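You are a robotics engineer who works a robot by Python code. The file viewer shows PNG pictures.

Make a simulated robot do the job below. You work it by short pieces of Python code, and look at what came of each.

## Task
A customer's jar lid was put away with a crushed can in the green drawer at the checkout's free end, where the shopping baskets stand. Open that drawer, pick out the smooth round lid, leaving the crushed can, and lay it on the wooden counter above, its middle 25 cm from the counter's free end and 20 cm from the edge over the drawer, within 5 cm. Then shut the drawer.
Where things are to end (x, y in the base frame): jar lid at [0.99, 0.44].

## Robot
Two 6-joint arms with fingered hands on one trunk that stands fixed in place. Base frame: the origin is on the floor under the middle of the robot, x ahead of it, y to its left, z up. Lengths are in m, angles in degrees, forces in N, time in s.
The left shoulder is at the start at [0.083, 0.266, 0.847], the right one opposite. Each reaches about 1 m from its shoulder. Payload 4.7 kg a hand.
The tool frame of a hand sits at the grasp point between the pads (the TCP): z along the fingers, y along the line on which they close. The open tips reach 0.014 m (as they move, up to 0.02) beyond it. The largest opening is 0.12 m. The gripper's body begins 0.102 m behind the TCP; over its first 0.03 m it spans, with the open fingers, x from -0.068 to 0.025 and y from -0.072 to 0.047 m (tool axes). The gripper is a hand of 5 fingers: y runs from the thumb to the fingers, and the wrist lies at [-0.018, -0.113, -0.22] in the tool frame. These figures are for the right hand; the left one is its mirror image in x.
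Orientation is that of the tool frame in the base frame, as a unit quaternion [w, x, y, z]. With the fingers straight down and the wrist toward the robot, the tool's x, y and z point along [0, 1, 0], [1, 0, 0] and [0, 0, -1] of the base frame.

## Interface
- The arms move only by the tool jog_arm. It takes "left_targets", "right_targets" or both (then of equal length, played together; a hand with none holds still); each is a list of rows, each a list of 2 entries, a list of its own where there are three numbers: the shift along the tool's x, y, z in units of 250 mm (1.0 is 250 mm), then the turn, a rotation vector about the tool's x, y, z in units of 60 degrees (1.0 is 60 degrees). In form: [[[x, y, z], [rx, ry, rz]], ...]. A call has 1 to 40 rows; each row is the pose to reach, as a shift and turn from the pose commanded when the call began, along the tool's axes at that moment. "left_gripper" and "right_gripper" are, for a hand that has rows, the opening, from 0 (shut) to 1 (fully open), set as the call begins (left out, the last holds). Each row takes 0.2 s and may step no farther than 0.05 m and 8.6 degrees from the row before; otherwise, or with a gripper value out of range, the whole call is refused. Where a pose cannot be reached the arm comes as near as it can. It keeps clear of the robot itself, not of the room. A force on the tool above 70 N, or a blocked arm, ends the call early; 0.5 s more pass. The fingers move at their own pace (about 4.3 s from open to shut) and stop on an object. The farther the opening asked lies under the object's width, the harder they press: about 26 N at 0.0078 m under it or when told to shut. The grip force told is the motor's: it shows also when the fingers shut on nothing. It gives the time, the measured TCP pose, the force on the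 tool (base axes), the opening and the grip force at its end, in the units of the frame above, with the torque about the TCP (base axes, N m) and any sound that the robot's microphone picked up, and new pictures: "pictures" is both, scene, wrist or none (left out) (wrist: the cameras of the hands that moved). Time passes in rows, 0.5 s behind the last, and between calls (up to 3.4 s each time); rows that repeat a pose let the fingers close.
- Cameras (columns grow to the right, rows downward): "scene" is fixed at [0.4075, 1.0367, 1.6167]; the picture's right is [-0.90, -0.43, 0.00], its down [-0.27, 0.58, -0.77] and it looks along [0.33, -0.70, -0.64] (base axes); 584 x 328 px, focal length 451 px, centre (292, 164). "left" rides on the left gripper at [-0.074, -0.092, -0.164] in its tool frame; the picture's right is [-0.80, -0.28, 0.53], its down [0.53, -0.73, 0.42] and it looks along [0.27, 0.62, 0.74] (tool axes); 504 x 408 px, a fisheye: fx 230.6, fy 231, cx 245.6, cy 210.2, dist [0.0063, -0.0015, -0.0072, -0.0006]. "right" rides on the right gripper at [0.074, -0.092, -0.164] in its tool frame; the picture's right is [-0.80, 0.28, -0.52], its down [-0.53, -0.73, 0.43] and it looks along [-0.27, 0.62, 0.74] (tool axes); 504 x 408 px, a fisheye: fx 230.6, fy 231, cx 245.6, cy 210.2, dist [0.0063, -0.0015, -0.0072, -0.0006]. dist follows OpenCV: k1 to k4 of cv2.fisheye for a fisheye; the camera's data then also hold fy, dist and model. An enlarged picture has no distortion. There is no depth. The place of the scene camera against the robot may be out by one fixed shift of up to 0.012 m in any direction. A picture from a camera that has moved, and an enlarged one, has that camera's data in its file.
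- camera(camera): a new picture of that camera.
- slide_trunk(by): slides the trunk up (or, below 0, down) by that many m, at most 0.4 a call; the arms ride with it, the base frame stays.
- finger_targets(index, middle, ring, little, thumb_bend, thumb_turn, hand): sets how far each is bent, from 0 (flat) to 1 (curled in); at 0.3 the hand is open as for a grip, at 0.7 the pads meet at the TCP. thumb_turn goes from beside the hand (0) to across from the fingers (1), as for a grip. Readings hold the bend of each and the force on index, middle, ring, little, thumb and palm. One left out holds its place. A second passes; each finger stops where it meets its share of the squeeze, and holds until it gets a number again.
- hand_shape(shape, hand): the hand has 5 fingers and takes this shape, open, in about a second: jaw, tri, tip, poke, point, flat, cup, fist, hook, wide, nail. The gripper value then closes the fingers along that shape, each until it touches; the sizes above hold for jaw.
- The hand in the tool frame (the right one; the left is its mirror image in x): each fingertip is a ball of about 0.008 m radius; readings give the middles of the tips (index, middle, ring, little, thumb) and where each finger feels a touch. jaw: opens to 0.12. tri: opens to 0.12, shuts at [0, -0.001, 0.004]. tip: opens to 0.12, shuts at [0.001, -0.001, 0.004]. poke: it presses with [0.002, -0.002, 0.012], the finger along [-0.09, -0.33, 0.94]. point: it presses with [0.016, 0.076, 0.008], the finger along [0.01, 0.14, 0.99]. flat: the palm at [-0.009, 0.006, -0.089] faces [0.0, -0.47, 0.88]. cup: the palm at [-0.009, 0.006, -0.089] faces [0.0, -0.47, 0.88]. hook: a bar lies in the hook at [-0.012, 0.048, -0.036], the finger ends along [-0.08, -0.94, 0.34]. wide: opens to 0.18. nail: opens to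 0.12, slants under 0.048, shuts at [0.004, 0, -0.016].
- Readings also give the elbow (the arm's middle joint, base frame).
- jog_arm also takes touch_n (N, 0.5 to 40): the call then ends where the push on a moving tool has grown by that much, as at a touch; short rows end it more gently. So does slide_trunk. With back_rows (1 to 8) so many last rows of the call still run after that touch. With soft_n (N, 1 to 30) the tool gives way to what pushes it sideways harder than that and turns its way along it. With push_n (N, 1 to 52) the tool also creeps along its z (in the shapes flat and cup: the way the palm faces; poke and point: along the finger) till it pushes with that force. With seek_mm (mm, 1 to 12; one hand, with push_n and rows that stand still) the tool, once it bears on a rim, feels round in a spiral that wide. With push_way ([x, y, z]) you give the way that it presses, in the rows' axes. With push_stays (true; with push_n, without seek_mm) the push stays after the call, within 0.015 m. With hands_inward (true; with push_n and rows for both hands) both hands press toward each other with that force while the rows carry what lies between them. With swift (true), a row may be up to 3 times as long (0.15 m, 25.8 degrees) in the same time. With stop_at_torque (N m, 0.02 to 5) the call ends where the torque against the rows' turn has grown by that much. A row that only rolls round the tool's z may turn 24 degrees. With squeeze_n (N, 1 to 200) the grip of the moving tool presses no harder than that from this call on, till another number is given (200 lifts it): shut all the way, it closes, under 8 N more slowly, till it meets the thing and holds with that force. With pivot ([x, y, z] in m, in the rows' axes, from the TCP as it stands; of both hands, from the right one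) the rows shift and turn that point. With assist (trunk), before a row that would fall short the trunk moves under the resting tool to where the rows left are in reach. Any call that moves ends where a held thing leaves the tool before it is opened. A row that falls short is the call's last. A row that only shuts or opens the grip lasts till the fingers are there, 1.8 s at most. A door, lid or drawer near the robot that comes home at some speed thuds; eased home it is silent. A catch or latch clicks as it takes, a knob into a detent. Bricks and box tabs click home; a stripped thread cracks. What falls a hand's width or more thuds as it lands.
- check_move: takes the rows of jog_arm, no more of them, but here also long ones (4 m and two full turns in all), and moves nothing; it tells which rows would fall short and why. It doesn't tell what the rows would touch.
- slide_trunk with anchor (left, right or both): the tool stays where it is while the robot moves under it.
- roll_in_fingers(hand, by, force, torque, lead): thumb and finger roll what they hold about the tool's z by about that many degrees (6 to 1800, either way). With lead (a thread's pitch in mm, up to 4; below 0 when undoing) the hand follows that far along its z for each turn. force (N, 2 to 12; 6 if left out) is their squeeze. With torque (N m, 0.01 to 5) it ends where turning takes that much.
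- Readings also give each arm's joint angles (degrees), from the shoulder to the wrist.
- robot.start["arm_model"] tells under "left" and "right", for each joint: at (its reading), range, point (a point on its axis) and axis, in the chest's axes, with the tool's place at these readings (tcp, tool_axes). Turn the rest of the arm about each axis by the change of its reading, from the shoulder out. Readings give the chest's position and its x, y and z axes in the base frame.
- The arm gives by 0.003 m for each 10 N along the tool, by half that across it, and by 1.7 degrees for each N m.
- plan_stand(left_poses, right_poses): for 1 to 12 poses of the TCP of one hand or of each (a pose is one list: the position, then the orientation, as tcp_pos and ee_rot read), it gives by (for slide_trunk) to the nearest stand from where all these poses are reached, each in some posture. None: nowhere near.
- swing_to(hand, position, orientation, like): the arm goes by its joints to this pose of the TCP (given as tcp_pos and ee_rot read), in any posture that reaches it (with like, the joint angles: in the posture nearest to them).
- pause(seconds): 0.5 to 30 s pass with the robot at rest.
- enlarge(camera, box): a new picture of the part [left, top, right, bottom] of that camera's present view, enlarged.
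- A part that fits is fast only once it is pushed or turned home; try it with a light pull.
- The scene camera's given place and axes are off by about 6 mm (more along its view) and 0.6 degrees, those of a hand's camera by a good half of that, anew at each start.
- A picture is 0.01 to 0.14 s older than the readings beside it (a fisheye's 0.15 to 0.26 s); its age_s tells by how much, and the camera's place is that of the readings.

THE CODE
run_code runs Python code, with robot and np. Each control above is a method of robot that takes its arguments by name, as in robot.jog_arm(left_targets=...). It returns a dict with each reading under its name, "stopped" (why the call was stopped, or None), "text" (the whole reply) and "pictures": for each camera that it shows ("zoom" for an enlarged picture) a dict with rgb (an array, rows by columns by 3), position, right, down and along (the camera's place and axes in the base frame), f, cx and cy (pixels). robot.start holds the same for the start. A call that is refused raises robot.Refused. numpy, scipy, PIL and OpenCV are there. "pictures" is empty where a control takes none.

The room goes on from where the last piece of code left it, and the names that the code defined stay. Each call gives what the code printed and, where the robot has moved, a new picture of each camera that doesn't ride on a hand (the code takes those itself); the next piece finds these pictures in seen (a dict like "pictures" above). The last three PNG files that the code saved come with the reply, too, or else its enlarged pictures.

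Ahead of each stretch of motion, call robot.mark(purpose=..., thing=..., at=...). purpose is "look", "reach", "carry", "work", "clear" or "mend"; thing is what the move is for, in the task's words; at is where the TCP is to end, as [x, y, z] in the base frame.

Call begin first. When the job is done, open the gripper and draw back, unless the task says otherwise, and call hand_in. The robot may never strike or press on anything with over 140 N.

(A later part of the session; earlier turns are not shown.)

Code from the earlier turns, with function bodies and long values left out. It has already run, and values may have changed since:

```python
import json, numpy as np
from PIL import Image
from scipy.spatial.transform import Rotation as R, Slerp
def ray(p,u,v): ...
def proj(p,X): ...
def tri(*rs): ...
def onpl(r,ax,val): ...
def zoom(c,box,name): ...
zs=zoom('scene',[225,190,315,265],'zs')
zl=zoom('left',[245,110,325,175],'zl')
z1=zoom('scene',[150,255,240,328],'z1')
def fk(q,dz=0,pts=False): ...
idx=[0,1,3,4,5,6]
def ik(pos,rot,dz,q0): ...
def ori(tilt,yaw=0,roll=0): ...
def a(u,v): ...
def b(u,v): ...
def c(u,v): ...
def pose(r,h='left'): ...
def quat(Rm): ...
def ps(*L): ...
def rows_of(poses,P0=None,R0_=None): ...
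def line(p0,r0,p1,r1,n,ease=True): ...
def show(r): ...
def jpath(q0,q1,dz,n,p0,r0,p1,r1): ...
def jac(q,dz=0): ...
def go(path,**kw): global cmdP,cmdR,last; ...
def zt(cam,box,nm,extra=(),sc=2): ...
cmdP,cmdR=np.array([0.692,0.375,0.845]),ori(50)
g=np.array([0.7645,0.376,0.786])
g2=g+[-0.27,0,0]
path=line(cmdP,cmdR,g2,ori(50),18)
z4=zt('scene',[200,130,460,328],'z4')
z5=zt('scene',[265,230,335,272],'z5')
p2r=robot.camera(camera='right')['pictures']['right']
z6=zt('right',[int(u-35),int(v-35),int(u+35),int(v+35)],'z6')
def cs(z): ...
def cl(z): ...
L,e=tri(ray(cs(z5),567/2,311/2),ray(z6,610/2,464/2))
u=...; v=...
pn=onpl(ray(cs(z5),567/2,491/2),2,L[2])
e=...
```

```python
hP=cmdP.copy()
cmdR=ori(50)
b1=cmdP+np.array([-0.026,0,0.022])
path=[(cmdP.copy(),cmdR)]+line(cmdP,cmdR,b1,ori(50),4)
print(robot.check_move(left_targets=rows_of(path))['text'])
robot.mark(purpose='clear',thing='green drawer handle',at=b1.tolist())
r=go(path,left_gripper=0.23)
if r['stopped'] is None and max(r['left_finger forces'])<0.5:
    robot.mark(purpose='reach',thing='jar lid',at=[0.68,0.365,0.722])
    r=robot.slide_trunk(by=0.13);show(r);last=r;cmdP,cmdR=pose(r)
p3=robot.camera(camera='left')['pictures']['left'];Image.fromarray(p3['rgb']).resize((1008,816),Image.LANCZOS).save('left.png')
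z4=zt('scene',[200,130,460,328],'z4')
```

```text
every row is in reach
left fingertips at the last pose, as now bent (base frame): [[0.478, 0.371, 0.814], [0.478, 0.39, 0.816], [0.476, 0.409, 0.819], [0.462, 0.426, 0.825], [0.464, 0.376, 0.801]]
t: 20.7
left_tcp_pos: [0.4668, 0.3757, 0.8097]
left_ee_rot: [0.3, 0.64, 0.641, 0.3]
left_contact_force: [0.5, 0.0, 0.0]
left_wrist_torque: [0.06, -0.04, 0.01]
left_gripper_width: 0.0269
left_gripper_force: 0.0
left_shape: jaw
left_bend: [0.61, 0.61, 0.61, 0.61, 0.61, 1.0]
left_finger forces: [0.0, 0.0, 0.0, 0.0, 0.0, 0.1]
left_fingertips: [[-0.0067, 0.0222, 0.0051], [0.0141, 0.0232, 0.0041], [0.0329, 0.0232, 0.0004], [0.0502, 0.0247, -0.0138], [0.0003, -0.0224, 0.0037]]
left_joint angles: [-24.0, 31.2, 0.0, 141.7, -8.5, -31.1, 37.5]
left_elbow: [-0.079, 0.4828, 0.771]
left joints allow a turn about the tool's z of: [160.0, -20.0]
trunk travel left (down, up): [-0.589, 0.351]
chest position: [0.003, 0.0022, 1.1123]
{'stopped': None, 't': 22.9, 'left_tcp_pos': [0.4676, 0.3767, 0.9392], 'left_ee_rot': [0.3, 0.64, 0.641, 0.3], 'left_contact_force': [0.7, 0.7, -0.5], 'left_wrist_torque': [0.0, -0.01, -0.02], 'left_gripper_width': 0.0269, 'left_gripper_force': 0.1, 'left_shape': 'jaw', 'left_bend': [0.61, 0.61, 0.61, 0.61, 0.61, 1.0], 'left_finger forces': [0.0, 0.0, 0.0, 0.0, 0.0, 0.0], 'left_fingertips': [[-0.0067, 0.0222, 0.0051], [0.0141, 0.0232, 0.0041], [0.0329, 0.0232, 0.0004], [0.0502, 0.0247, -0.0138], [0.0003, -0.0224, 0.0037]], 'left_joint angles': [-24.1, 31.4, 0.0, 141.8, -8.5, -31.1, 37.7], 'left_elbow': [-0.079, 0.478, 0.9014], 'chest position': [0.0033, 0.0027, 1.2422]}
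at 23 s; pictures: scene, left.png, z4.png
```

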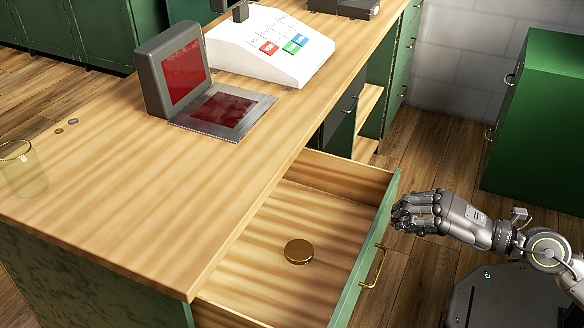

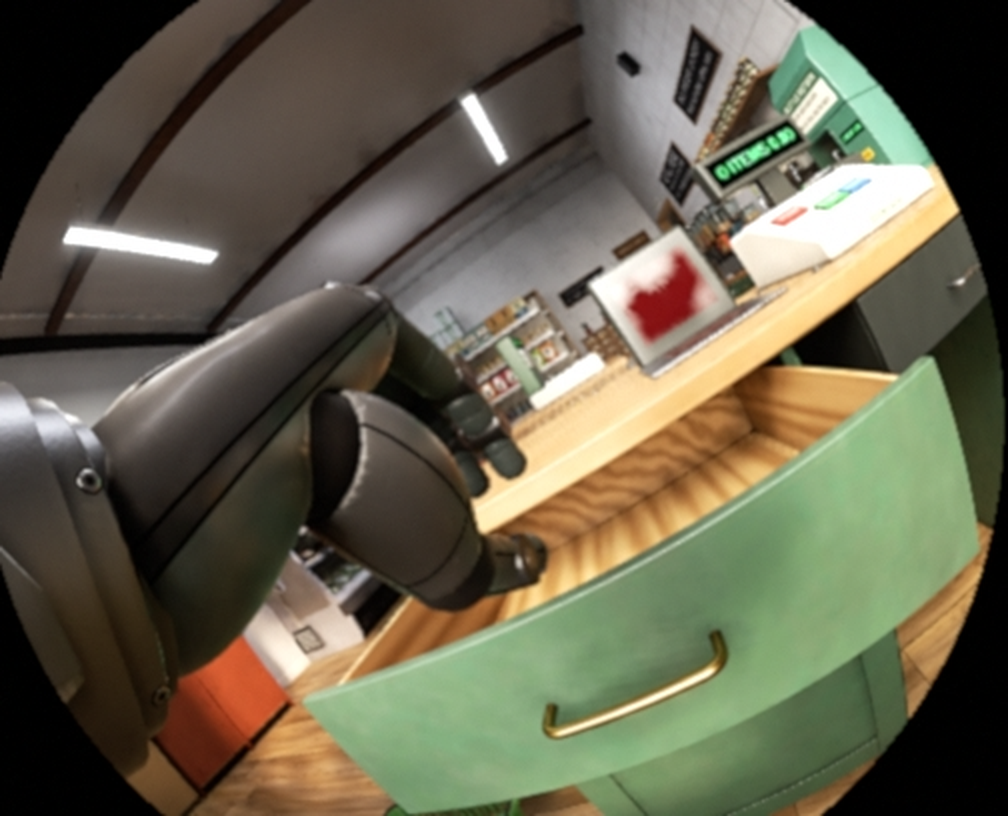

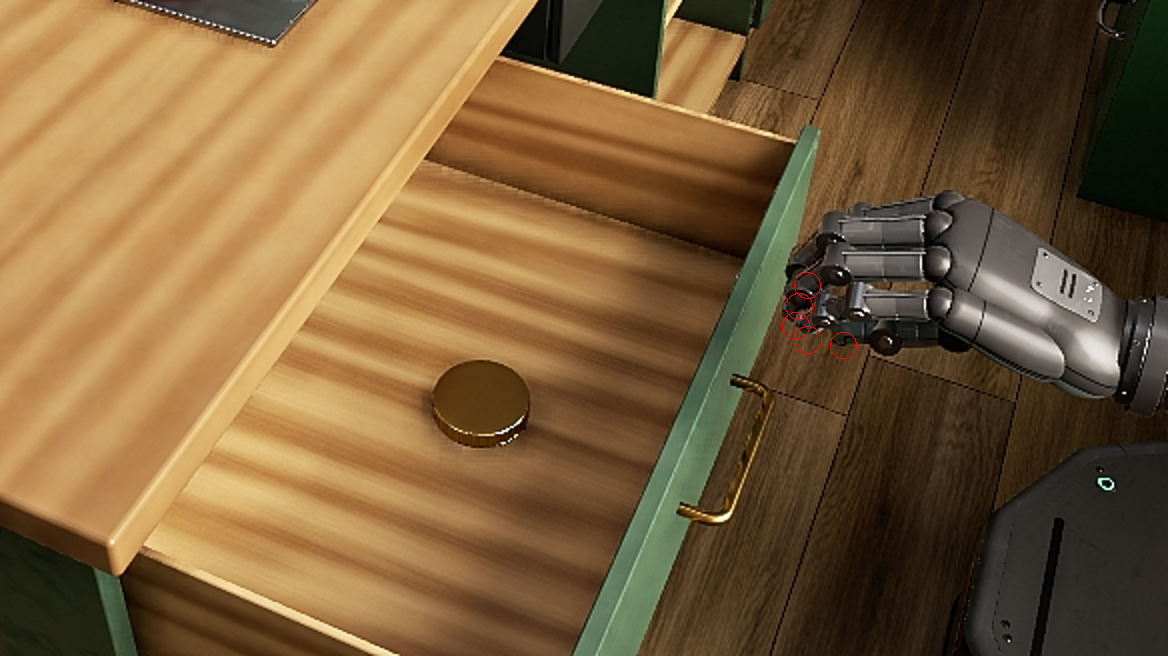

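```python
from math import comb
def bez(ctrl,r0,r1,n,rs=(0,1)):
    ctrl=np.array(ctrl,float);k=len(ctrl)-1
    T=np.linspace(0,1,400);B=sum(comb(k,i)*np.outer(T**i*(1-T)**(k-i),ctrl[i]) for i in range(k+1))
    S=np.r_[0,np.cumsum(np.linalg.norm(np.diff(B,axis=0),axis=1))];S/=S[-1]
    sl=Slerp([0,1],R.from_matrix([r0,r1]));out=[]
    for i in range(1,n+1):
        t=i/n;t=0.4*t+0.6*(3*t*t-2*t**3)
        out.append((np.array([np.interp(t,S,B[:,j]) for j in range(3)]),sl(np.clip((t-rs[0])/(rs[1]-rs[0]),0,1)).as_matrix()))
    return out
def dbox(p,lo,hi): return np.linalg.norm(np.maximum(0,np.maximum(np.array(lo)-p,p-np.array(hi))))
FR=([0.524,0.1,0.69],[0.544,0.67,0.864]);CT=([0.784,-1,0.862],[1.4,0.69,0.897])
def clear(path,dz,q0):
    q=q0
    for p,o in path:
        q,e=ik(p,o,dz,q);pts=fk(q,dz,True)[2]
        S=[(p+o@np.array(t),rr) for t,rr in (([0,-0.069,0.003],.01),([0,-0.065,-0.05],.014),([0,-0.06,-0.1],.02),([0.013,0.068,0.005],.01),([0.013,0.074,-0.035],.012),([-0.074,-0.1,-0.175],.025),([0.018,-0.07,-0.17],.042))]
        S+=[(x,.04) for x in np.linspace(pts[4],pts[5],12)]
        print(p,np.round(q[idx]),round(e,4),'front %.3f counter %.3f'%(min(dbox(x,*FR)-rr for x,rr in S),min(dbox(x,*CT)-rr for x,rr in S)))
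OG=ori(3,10)
Lc=np.array([0.700,0.369,0.7225])
hov=Lc-OG@np.array([0.002,0.018,0]);hov[2]=0.775
path=bez([cmdP,[0.60,0.372,0.945],[hov[0],hov[1],0.93],hov],cmdR,OG,18,(0,0.75))
clear(path,0.40,last['left_joint angles'])
print(robot.check_move(left_targets=rows_of(path))['text'])
```

```text
[0.4765 0.3764 0.9396] [-22.  32. 141.  -6. -35.  36.] 0.0 front 0.084 counter 0.264
[0.4885 0.3759 0.9399] [-19.  32. 141.  -3. -40.  34.] 0.0 front 0.075 counter 0.250
[0.5034 0.3753 0.9402] [-15.  32. 141.   0. -46.  33.] 0.0 front 0.064 counter 0.234
[0.5206 0.3745 0.9401] [-10.  33. 141.   3. -53.  31.] 0.0 front 0.052 counter 0.214
[0.5398 0.3736 0.9393] [ -5.  32. 139.   6. -60.  30.] 0.0 front 0.040 counter 0.193
[0.5605 0.3725 0.9374] [ -0.  32. 137.   9. -67.  29.] 0.0 front 0.030 counter 0.169
[0.5821 0.3713 0.9337] [  5.  31. 134.  11. -73.  28.] 0.0 front 0.025 counter 0.144
[0.604  0.3699 0.9273] [ 10.  30. 130.  12. -78.  26.] 0.0 front 0.023 counter 0.118
[0.6249 0.3685 0.9174] [ 14.  28. 125.  13. -83.  25.] 0.0 front 0.023 counter 0.092
[0.6432 0.3672 0.9033] [ 17.  27. 120.  13. -86.  23.] 0.0 front 0.029 counter 0.068
[0.6577 0.3661 0.8857] [ 20.  25. 115.  13. -88.  22.] 0.0 front 0.037 counter 0.051
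[0.6679 0.3652 0.8663] [ 22.  24. 110.  13. -89.  21.] 0.0 front 0.046 counter 0.038
[0.6746 0.3646 0.8466] [ 23.  23. 106.  12. -88.  20.] 0.0 front 0.053 counter 0.029
[0.6787 0.3643 0.8278] [ 22.  22. 103.  11. -86.  19.] 0.0 front 0.055 counter 0.025
[0.681  0.3641 0.8108] [ 21.  21. 101.  10. -83.  18.] 0.0 front 0.056 counter 0.025
[0.6821 0.364  0.7959] [ 21.  20. 100.  10. -81.  18.] 0.0 front 0.058 counter 0.031
[0.6826 0.3639 0.7839] [ 20.  20.  98.   9. -79.  18.] 0.0 front 0.056 counter 0.039
[0.6826 0.3639 0.775 ] [ 20.  19.  97.   9. -78.  17.] 0.0 front 0.054 counter 0.046
every row is in reach
left fingertips at the last pose, as now bent (base frame): [[0.705, 0.36, 0.771], [0.702, 0.381, 0.772], [0.699, 0.399, 0.775], [0.697, 0.416, 0.79], [0.659, 0.359, 0.769]]
at 23 s; pictures: scene
```

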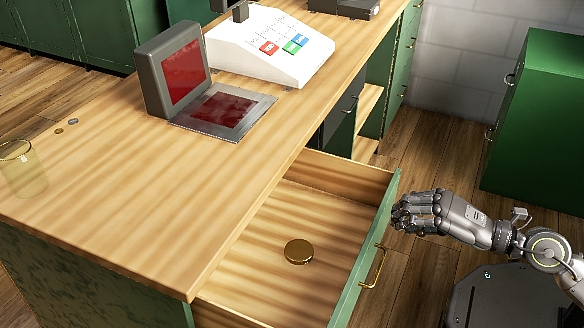

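```python
robot.mark(purpose='reach',thing='jar lid',at=[float(hov[0]),float(hov[1]),0.722])
r=go(path,left_gripper=1.0,squeeze_n=12)
p3=robot.camera(camera='left')['pictures']['left'];Image.fromarray(p3['rgb']).resize((1008,816),Image.LANCZOS).save('left.png')
ring=lambda C,rad=0.037:[np.array(C)+rad*np.array([np.cos(t),np.sin(t),0]) for t in np.linspace(0,2*np.pi,24,endpoint=False)]
z7=zt('left',[190,170,340,350],'z7',ring(Lc))
z8=zt('scene',[240,190,370,275],'z8',ring(Lc))
```

```text
t: 27.0
left_tcp_pos: [0.6806, 0.3634, 0.7746]
left_ee_rot: [0.013, 0.643, 0.766, 0.019]
left_contact_force: [-0.1, -0.3, 0.1]
left_wrist_torque: [-0.02, 0.02, -0.01]
left_gripper_width: 0.1177
left_gripper_force: 0.1
left_shape: jaw
left_bend: [0.3, 0.3, 0.3, 0.3, 0.09, 0.97]
left_finger forces: [0.0, 0.0, 0.1, 0.1, 0.0, 0.1]
left_fingertips: [[-0.0085, 0.068, 0.0043], [0.0126, 0.0688, 0.0047], [0.0329, 0.0697, -0.0002], [0.0515, 0.0674, -0.0216], [-0.0003, -0.0691, 0.002]]
left_joint angles: [19.4, 18.9, 0.0, 98.8, 8.5, -78.8, 17.3]
left_elbow: [0.251, 0.3926, 0.8709]
left joints allow a turn about the tool's z of: [150.0, -90.0]
trunk travel left (down, up): [-0.719, 0.221]
chest position: [0.0058, 0.0018, 1.241]
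at 27 s; pictures: scene, left.png, z7.png, z8.png
```

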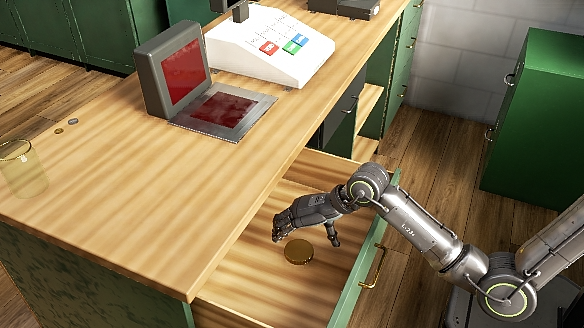

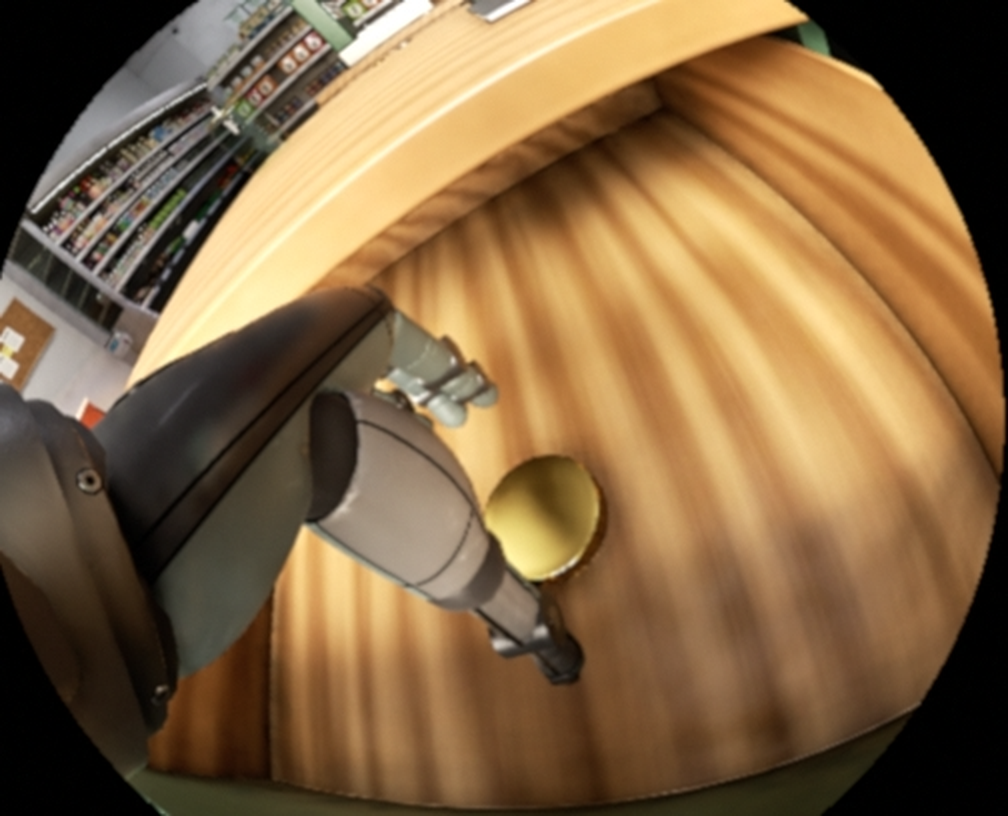

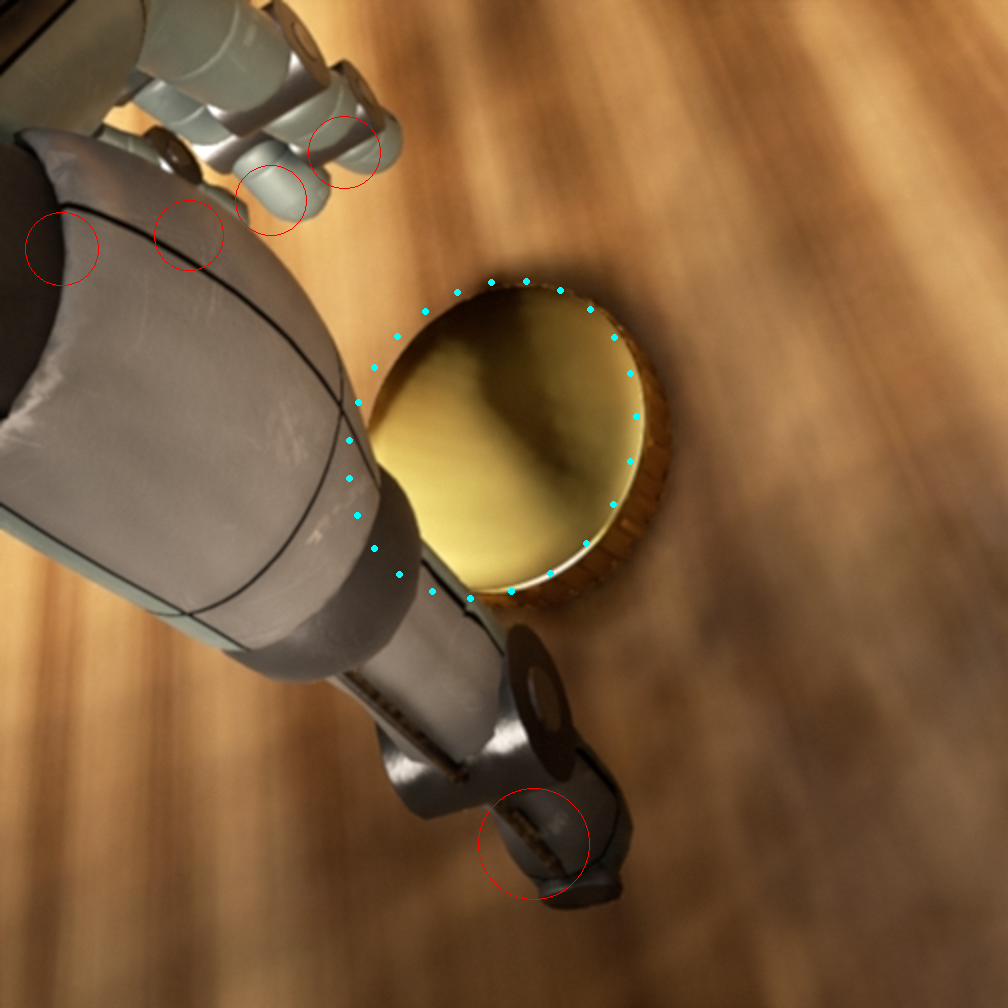

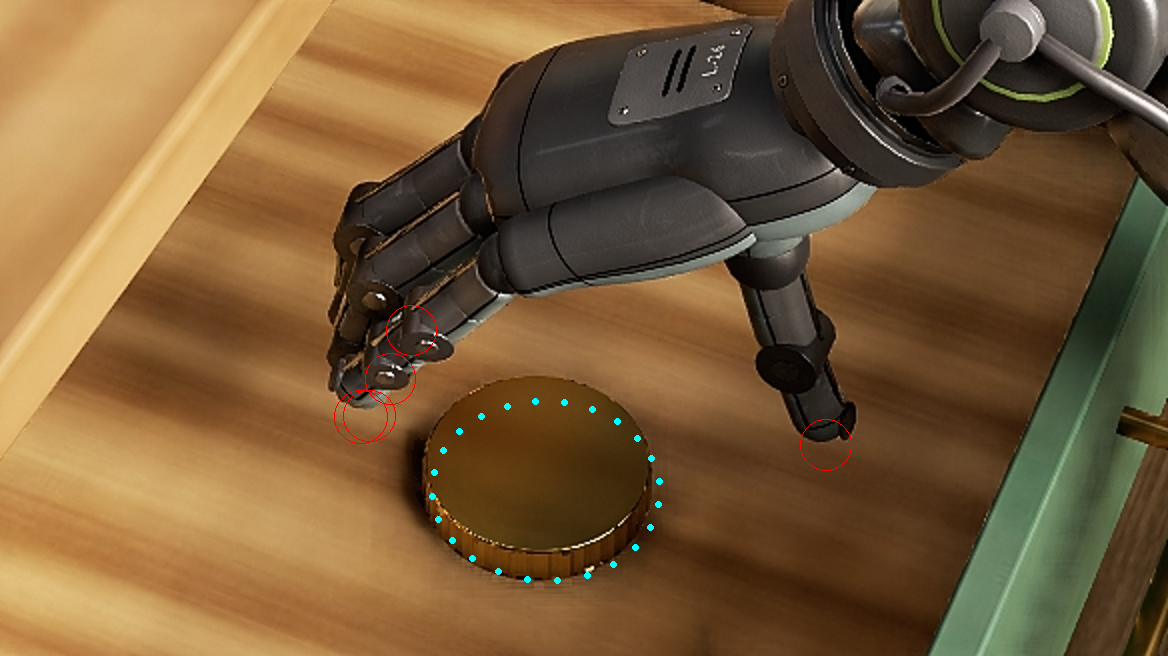

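```python
print(tri(ray(cl(z7),507/2,438/2),ray(cs(z8),538/2,463/2)))
OG=ori(1.8,10)
gp=np.array([0.7,0.369,0.72])-OG@np.array([0.002,0.018,0])
a1=gp.copy();a1[2]=0.728
path=line(cmdP,cmdR,a1,OG,9,ease=False)+[(np.array([gp[0],gp[1],z]),OG) for z in np.arange(0.7265,0.7115,-0.0015)]
r=go(path,touch_n=2.5)
z7=zt('left',[170,170,320,350],'z7')
z8=zt('scene',[250,210,360,280],'z8')
```

```text
(array([0.6988, 0.3694, 0.7187]), [0.0026, 0.0026])
t: 30.8
left_tcp_pos: [0.6824, 0.3633, 0.7207]
left_ee_rot: [0.01, 0.643, 0.766, 0.012]
left_contact_force: [0.7, 0.2, 1.9]
left_wrist_torque: [0.0, 0.07, -0.01]
left_gripper_width: 0.1177
left_gripper_force: 0.0
left_shape: jaw
left_bend: [0.3, 0.3, 0.3, 0.3, 0.01, 0.97]
left_finger forces: [0.0, 0.3, 0.0, 0.1, 1.5, 0.0]
left_fingertips: [[-0.0085, 0.068, 0.0043], [0.0126, 0.0688, 0.0047], [0.0329, 0.0697, -0.0002], [0.0515, 0.0674, -0.0216], [-0.0003, -0.0691, 0.002]]
left_touch: [-, -, -, -, [0.0001, -0.0705, 0.0104]]
left_joint angles: [17.9, 17.0, 0.0, 92.0, 7.3, -71.3, 16.0]
left_elbow: [0.2417, 0.382, 0.8665]
left joints allow a turn about the tool's z of: [130.0, -150.0]
trunk travel left (down, up): [-0.719, 0.221]
chest position: [0.0056, 0.0017, 1.241]
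stopped in row 16 (left hand): the force on the tool changed by as much as was asked; the commanded pose now lies on the row's line, as far along as the tool got
at 31 s; pictures: scene, z7.png, z8.png
```

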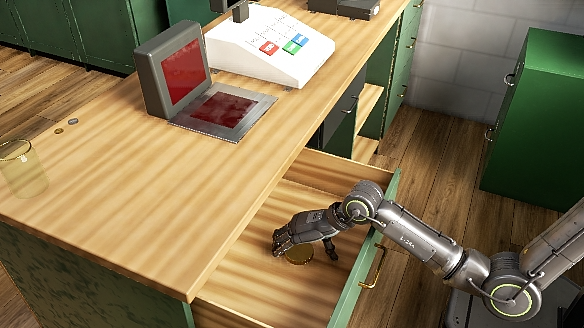

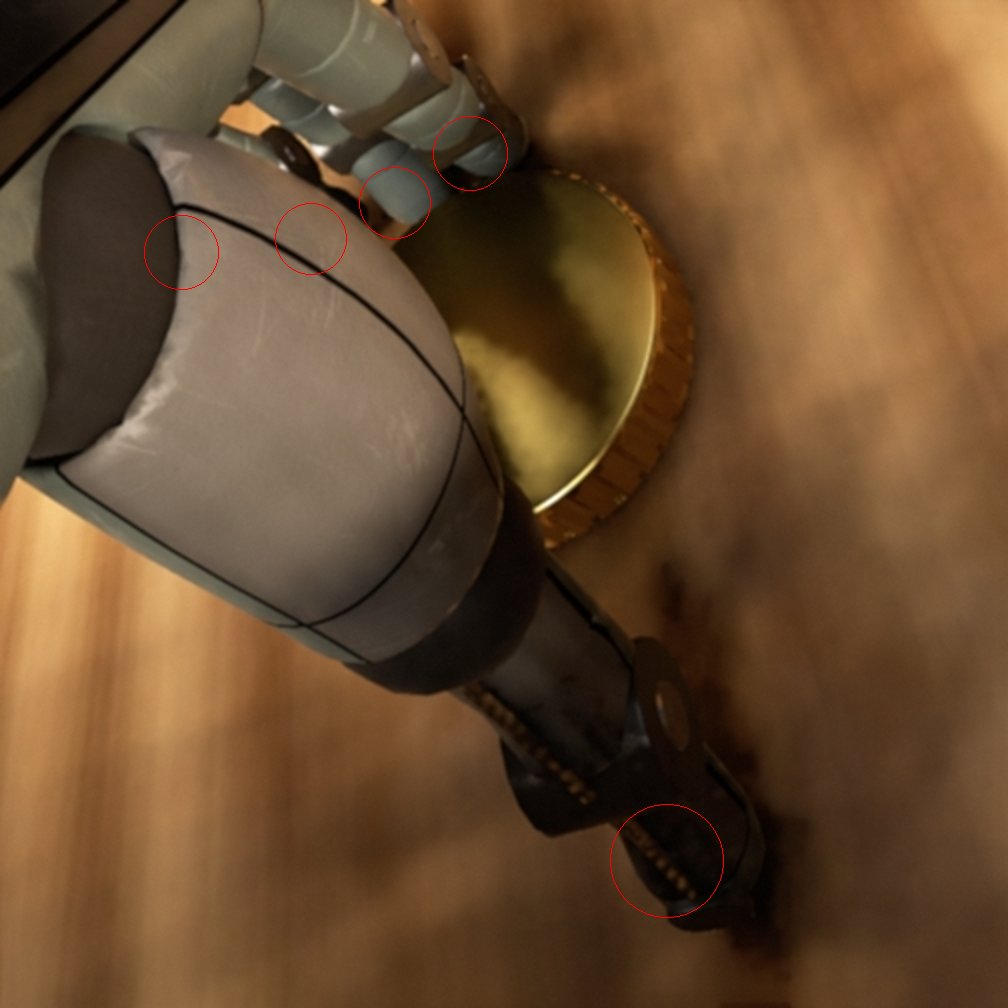

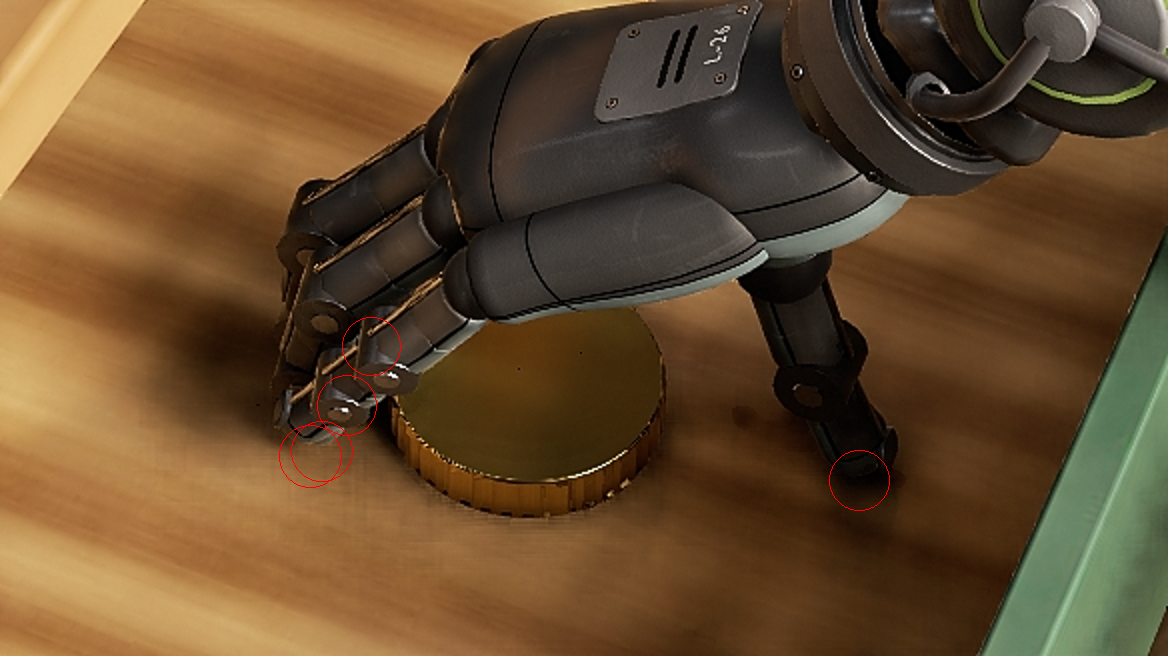

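```python
cmdR=OG
r=go([(cmdP+[0,0,0.0013],OG)])
r=robot.finger_targets(hand='left',index=0.40,middle=0.40,thumb_bend=0.68);last=r;show(r)
z7=zt('left',[170,170,320,350],'z7')
z8=zt('scene',[250,210,360,280],'z8')
```

```text
t: 31.6
left_tcp_pos: [0.6818, 0.3643, 0.7223]
left_ee_rot: [0.009, 0.643, 0.766, 0.011]
left_contact_force: [0.0, -0.4, 0.6]
left_wrist_torque: [0.0, 0.03, -0.04]
left_gripper_width: 0.1196
left_gripper_force: 0.1
left_shape: jaw
left_bend: [0.3, 0.3, 0.3, 0.3, 0.3, 0.97]
left_finger forces: [0.1, 0.0, 0.0, 0.1, 0.3, 0.0]
left_fingertips: [[-0.0085, 0.068, 0.0043], [0.0126, 0.0688, 0.0047], [0.0329, 0.0697, -0.0002], [0.0515, 0.0674, -0.0216], [-0.0003, -0.0691, 0.002]]
left_joint angles: [18.0, 17.1, 0.0, 92.2, 7.5, -71.7, 16.1]
left_elbow: [0.2423, 0.3837, 0.8644]
left joints allow a turn about the tool's z of: [130.0, -110.0]
trunk travel left (down, up): [-0.719, 0.221]
chest position: [0.0056, 0.0017, 1.241]
{'stopped': None, 't': 32.9, 'left_tcp_pos': [0.6813, 0.3633, 0.7276], 'left_ee_rot': [0.008, 0.644, 0.765, 0.006], 'left_contact_force': [-4.3, 0.5, 11.1], 'left_mean force': [-1.55, -0.25, 4.57], 'left_wrist_torque': [-0.15, 0.46, -0.04], 'left_gripper_width': 0.0938, 'left_gripper_force': 5.4, 'left_shape': 'fingers', 'left_bend': [0.27, 0.4, 0.3, 0.3, 0.34, 0.99], 'left_finger forces': [0.1, 0.0, 0.0, 0.0, 10.0, 0.0], 'left_fingertips': [[-0.0077, 0.0729, 0.0015], [0.0124, 0.0544, 0.0047], [0.0329, 0.0697, -0.0002], [0.0515, 0.0674, -0.0216], [-0.0027, -0.0356, 0.0086]], 'left_touch': [None, None, None, None, [-0.0063, -0.0432, 0.0168]], 'left_joint angles': [18.4, 17.3, 0.0, 92.2, 8.1, -72.7, 16.0], 'left_elbow': [0.2424, 0.3827, 0.8664], 'chest position': [0.0045, 0.0021, 1.2423]}
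at 33 s; pictures: scene, z7.png, z8.png
```

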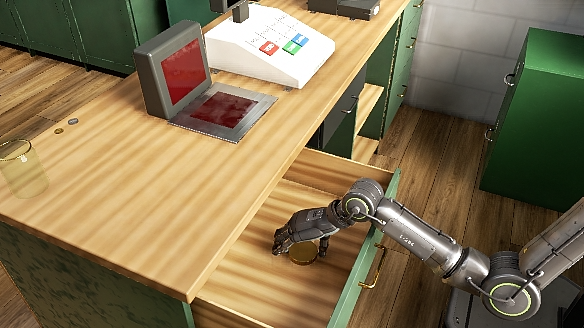

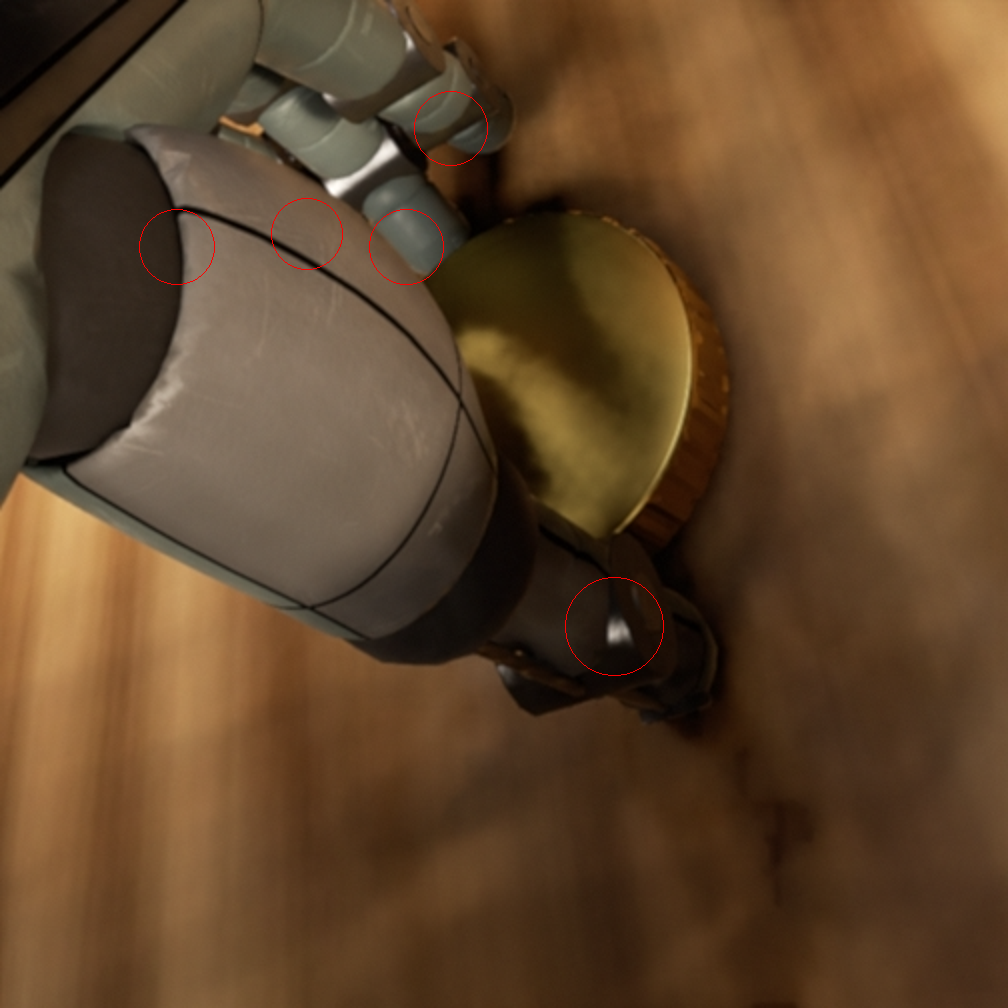

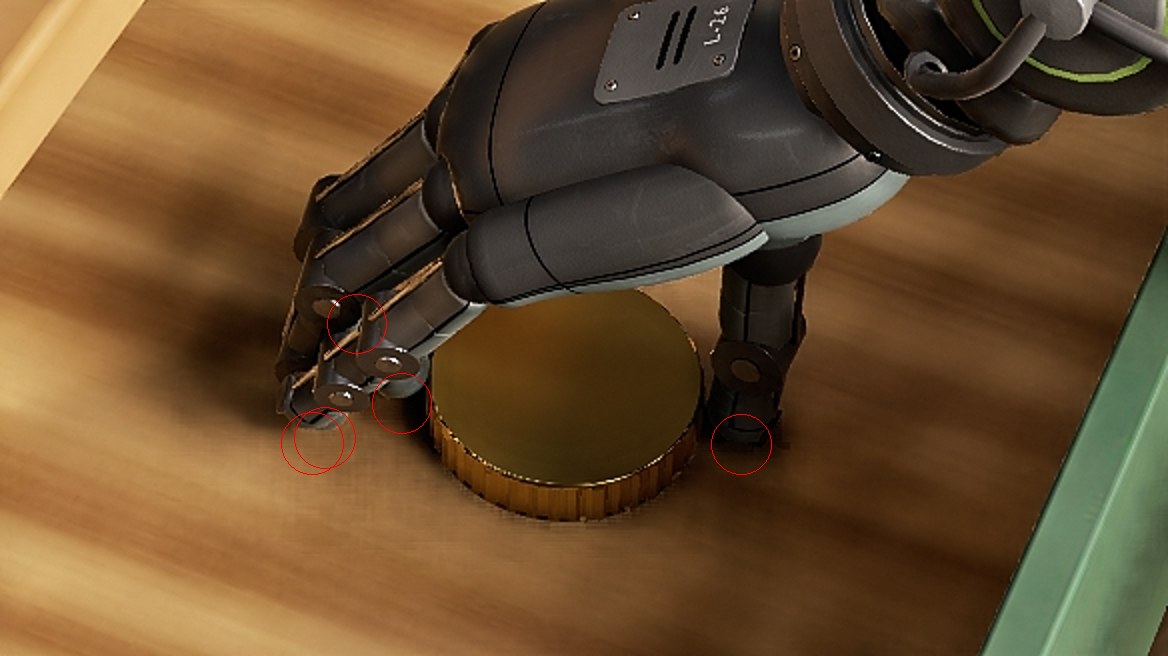

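```python
print(last['text'])
rr=robot.camera(camera='left');print(rr['text'])
z8b=zt('scene',[250,210,360,280],'z8')
z7b=zt('left',[170,170,320,350],'z7')
A=onpl(ray(cs(z8),527/2,381/2),2,0.722);B=onpl(ray(cs(z8),567/2,384/2),2,0.722)
P_,R_=pose(last);print(A,B,R_.T@(A-P_),R_.T@(B-P_))
```

```text
t: 32.9
left_tcp_pos: [0.6813, 0.3633, 0.7276]
left_ee_rot: [0.008, 0.644, 0.765, 0.006]
left_contact_force: [-4.3, 0.5, 11.1]
left_mean force: [-1.55, -0.25, 4.57]
left_wrist_torque: [-0.15, 0.46, -0.04]
left_gripper_width: 0.0938
left_gripper_force: 5.4
left_shape: fingers
left_bend: [0.27, 0.4, 0.3, 0.3, 0.34, 0.99]
left_finger forces: [0.1, 0.0, 0.0, 0.0, 10.0, 0.0]
left_fingertips: [[-0.0077, 0.0729, 0.0015], [0.0124, 0.0544, 0.0047], [0.0329, 0.0697, -0.0002], [0.0515, 0.0674, -0.0216], [-0.0027, -0.0356, 0.0086]]
left_touch: [-, -, -, -, [-0.0063, -0.0432, 0.0168]]
left_joint angles: [18.4, 17.3, 0.0, 92.2, 8.1, -72.7, 16.0]
left_elbow: [0.2424, 0.3827, 0.8664]
right_tcp_pos: [0.7087, 0.0302, 1.525]
right_ee_rot: [0.0, 0.707, 0.707, -0.001]
right_contact_force: [0.2, -0.4, 0.7]
right_mean force: [-0.15, 0.1, -0.14]
right_wrist_torque: [-0.03, 0.01, 0.03]
right_gripper_width: 0.1198
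right_gripper_force: 0.0
right_shape: jaw
right_bend: [0.3, 0.3, 0.3, 0.3, 0.3, 0.97]
right_finger forces: [0.0, 0.1, 0.1, 0.1, 0.0, 0.1]
right_fingertips: [[0.0072, 0.0676, 0.0048], [-0.0128, 0.0683, 0.0053], [-0.0331, 0.0691, 0.0004], [-0.0516, 0.0667, -0.0211], [0.0003, -0.0694, 0.0028]]
right_joint angles: [121.5, 7.8, 0.0, 34.6, 13.6, -115.0, 25.9]
right_elbow: [0.4333, -0.1166, 1.4901]
trunk travel left (down, up): [-0.719, 0.221]
chest position: [0.0045, 0.0021, 1.2423]
chest axes: [[1.0, 0.0001, -0.0031], [-0.0001, 1.0, -0.001], [0.0031, 0.001, 1.0]]
taken
[0.6999 0.3729 0.722 ] [0.6898 0.3693 0.722 ] [0.0063 0.0198 0.006 ] [0.0045 0.0093 0.0058]
at 33 s; pictures: z8.png, z7.png
```

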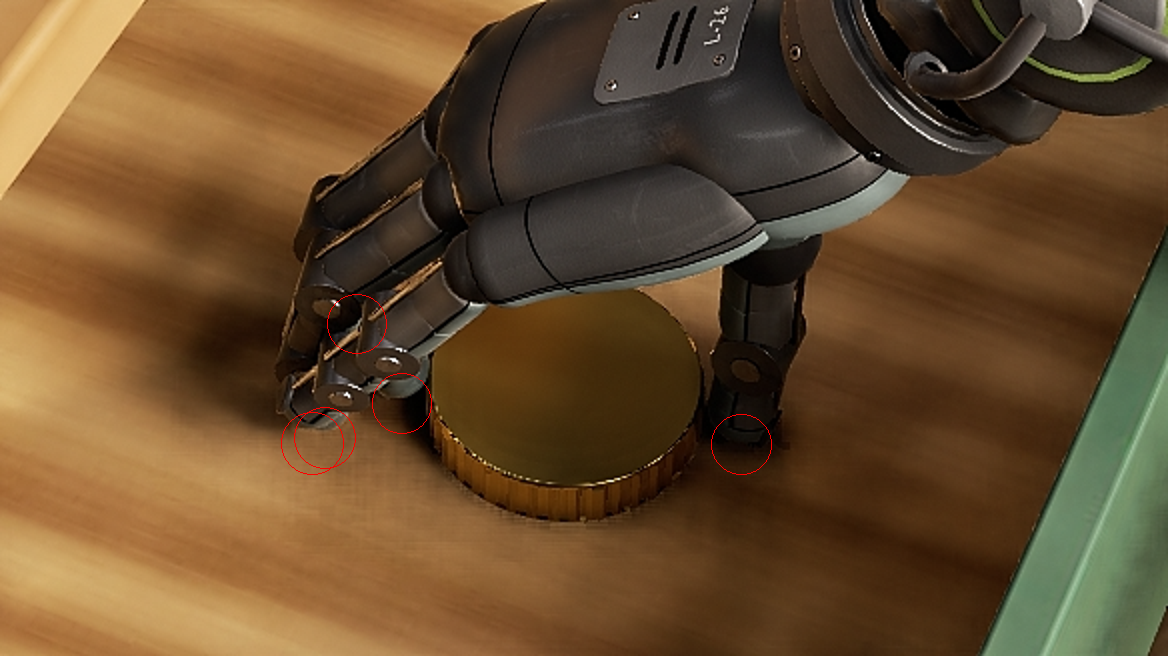

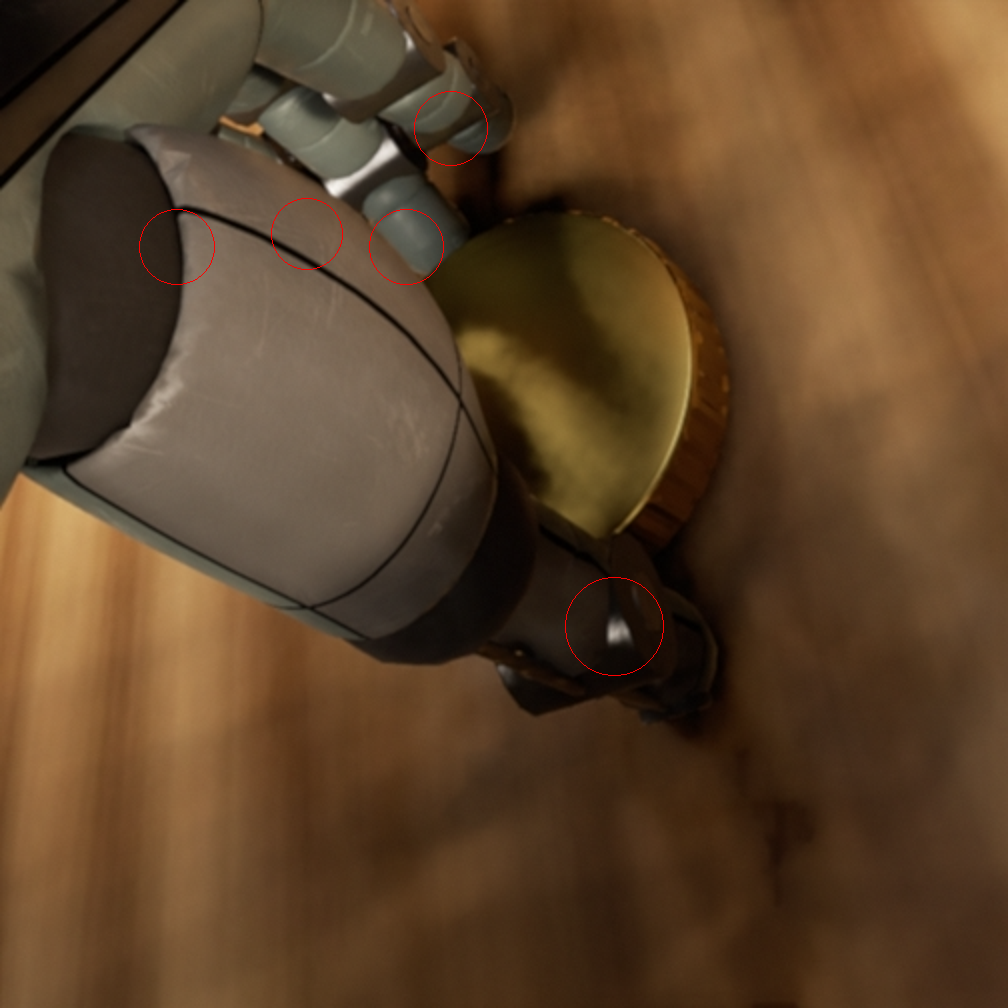

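```python
yh=np.array([np.cos(np.radians(10)),np.sin(np.radians(10)),0])
gq=cmdP+0.008*yh+[0,0,0.0008]
robot.mark(purpose='mend',thing='jar lid',at=gq.tolist())
r=go([(cmdP+[0,0,0.006],OG),(cmdP+0.003*yh+[0,0,0.006],OG),(cmdP+0.006*yh+[0,0,0.004],OG),(gq,OG)],left_gripper=0.82)
z8b=zt('scene',[250,210,360,280],'z8')
z7b=zt('left',[170,170,320,350],'z7')
```

```text
t: 34.3
left_tcp_pos: [0.6885, 0.3644, 0.7249]
left_ee_rot: [0.01, 0.643, 0.766, 0.01]
left_contact_force: [-0.9, 0.6, 2.9]
left_wrist_torque: [-0.05, 0.21, -0.01]
left_gripper_width: 0.0992
left_gripper_force: 0.0
left_shape: jaw
left_bend: [0.38, 0.38, 0.37, 0.38, 0.36, 0.98]
left_finger forces: [0.0, 0.0, 0.0, 0.0, 2.8, 0.0]
left_fingertips: [[-0.0073, 0.0551, 0.0047], [0.013, 0.0561, 0.006], [0.033, 0.0591, -0.0002], [0.0514, 0.0589, -0.0183], [-0.0007, -0.0588, 0.0047]]
left_touch: [-, -, -, -, [-0.0044, -0.0648, 0.0127]]
left_joint angles: [19.0, 17.3, 0.0, 90.8, 7.7, -71.4, 16.0]
left_elbow: [0.2478, 0.383, 0.8648]
left joints allow a turn about the tool's z of: [130.0, -140.0]
trunk travel left (down, up): [-0.719, 0.221]
chest position: [0.005, 0.0007, 1.2419]
at 34 s; pictures: scene, z8.png, z7.png
```

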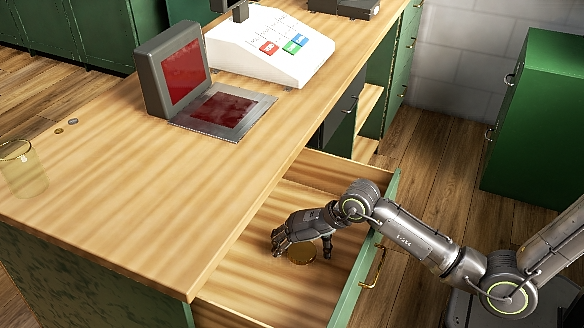

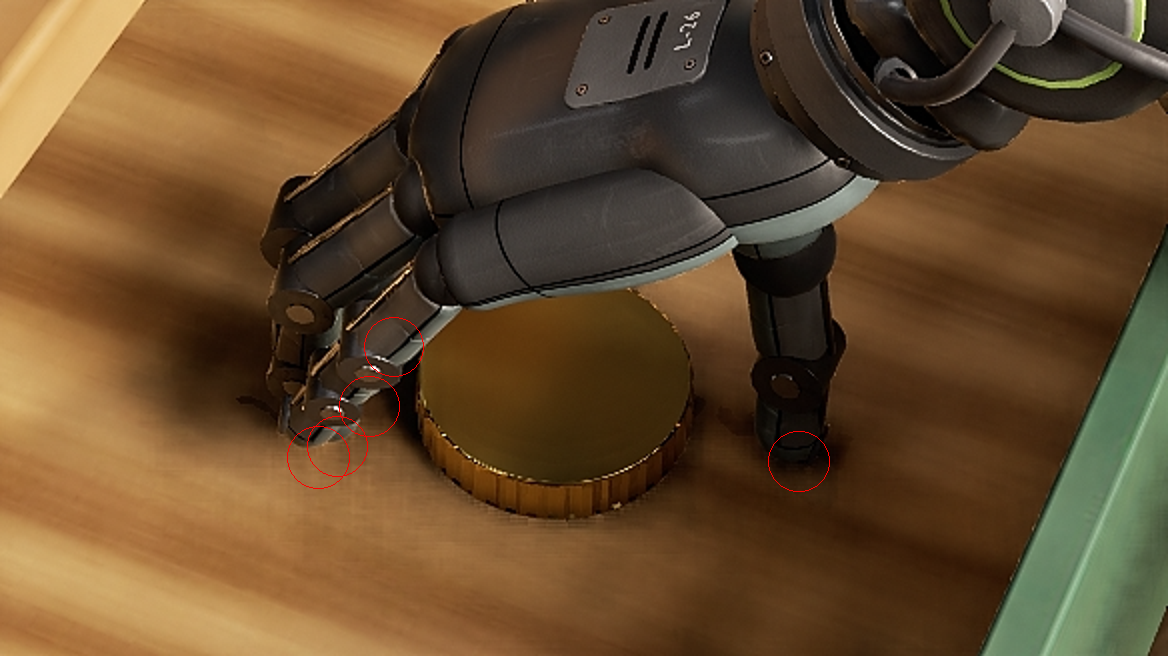

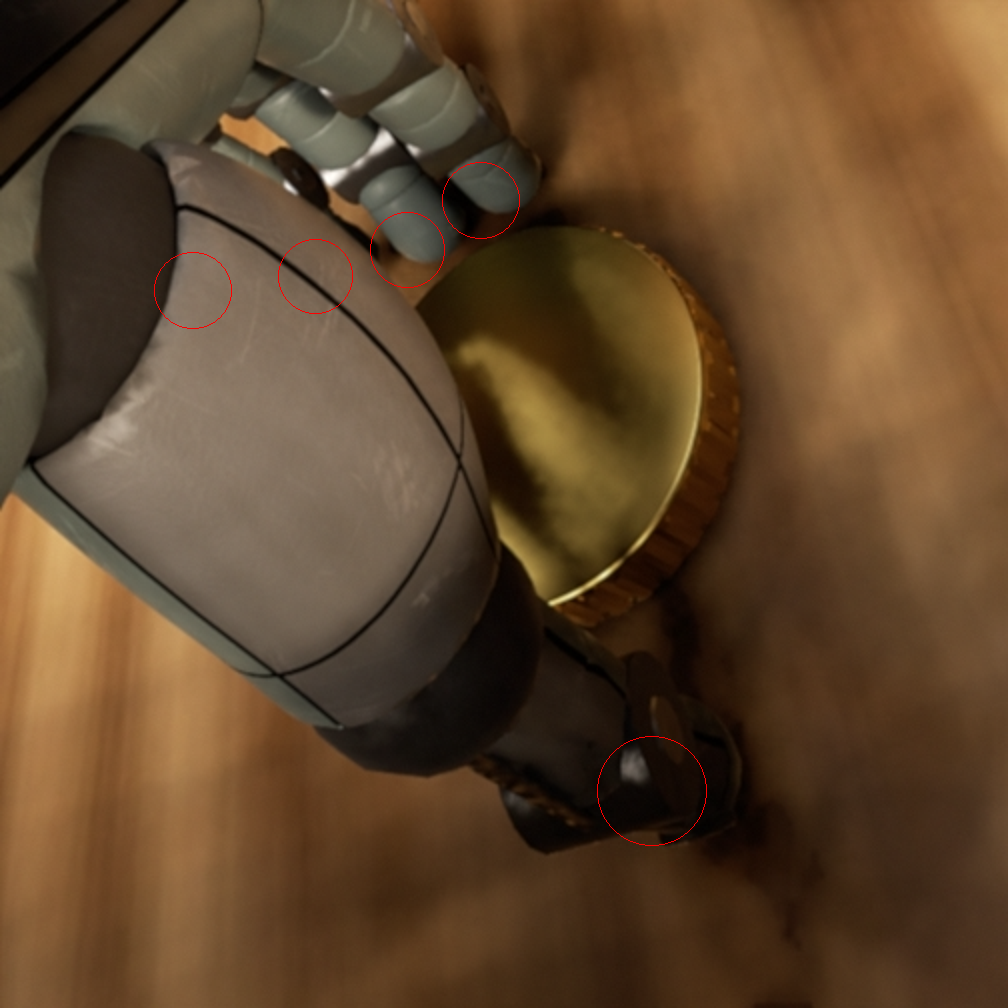

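```python
OG=ori(0.4,10)
gq2=gq+0.002*yh+[0,0,0.0008]
robot.mark(purpose='reach',thing='jar lid',at=gq2.tolist())
r=go([(gq2,OG)]*7,left_gripper=0.0,squeeze_n=12)
z8b=zt('scene',[250,210,360,280],'z8')
z7b=zt('left',[170,170,320,350],'z7')
```

```text
t: 36.3
left_tcp_pos: [0.6909, 0.3642, 0.7242]
left_ee_rot: [0.001, 0.643, 0.766, 0.004]
left_contact_force: [1.3, -0.1, 0.2]
left_mean force: [0.07, -0.19, -0.12]
left_wrist_torque: [-0.02, -0.01, 0.0]
left_gripper_width: 0.0654
left_gripper_force: 11.8
left_shape: jaw
left_bend: [0.5, 0.49, 0.53, 0.53, 0.47, 0.99]
left_finger forces: [5.6, 3.7, 0.1, 0.0, 9.4, 0.0]
left_fingertips: [[-0.0066, 0.0397, 0.0051], [0.0137, 0.0396, 0.005], [0.0322, 0.0343, -0.0005], [0.0502, 0.036, -0.0138], [-0.0003, -0.0446, 0.004]]
left_touch: [[-0.0062, 0.0341, 0.0032], [0.0121, 0.0326, 0.0038], -, -, [0.0015, -0.0392, 0.0043]]
left_joint angles: [19.8, 17.4, 0.0, 89.9, 8.1, -72.6, 15.8]
left_elbow: [0.2547, 0.3819, 0.8739]
left joints allow a turn about the tool's z of: [120.0, -140.0]
trunk travel left (down, up): [-0.719, 0.221]
chest position: [0.0055, 0.0009, 1.2418]
at 36 s; pictures: scene, z8.png, z7.png
```

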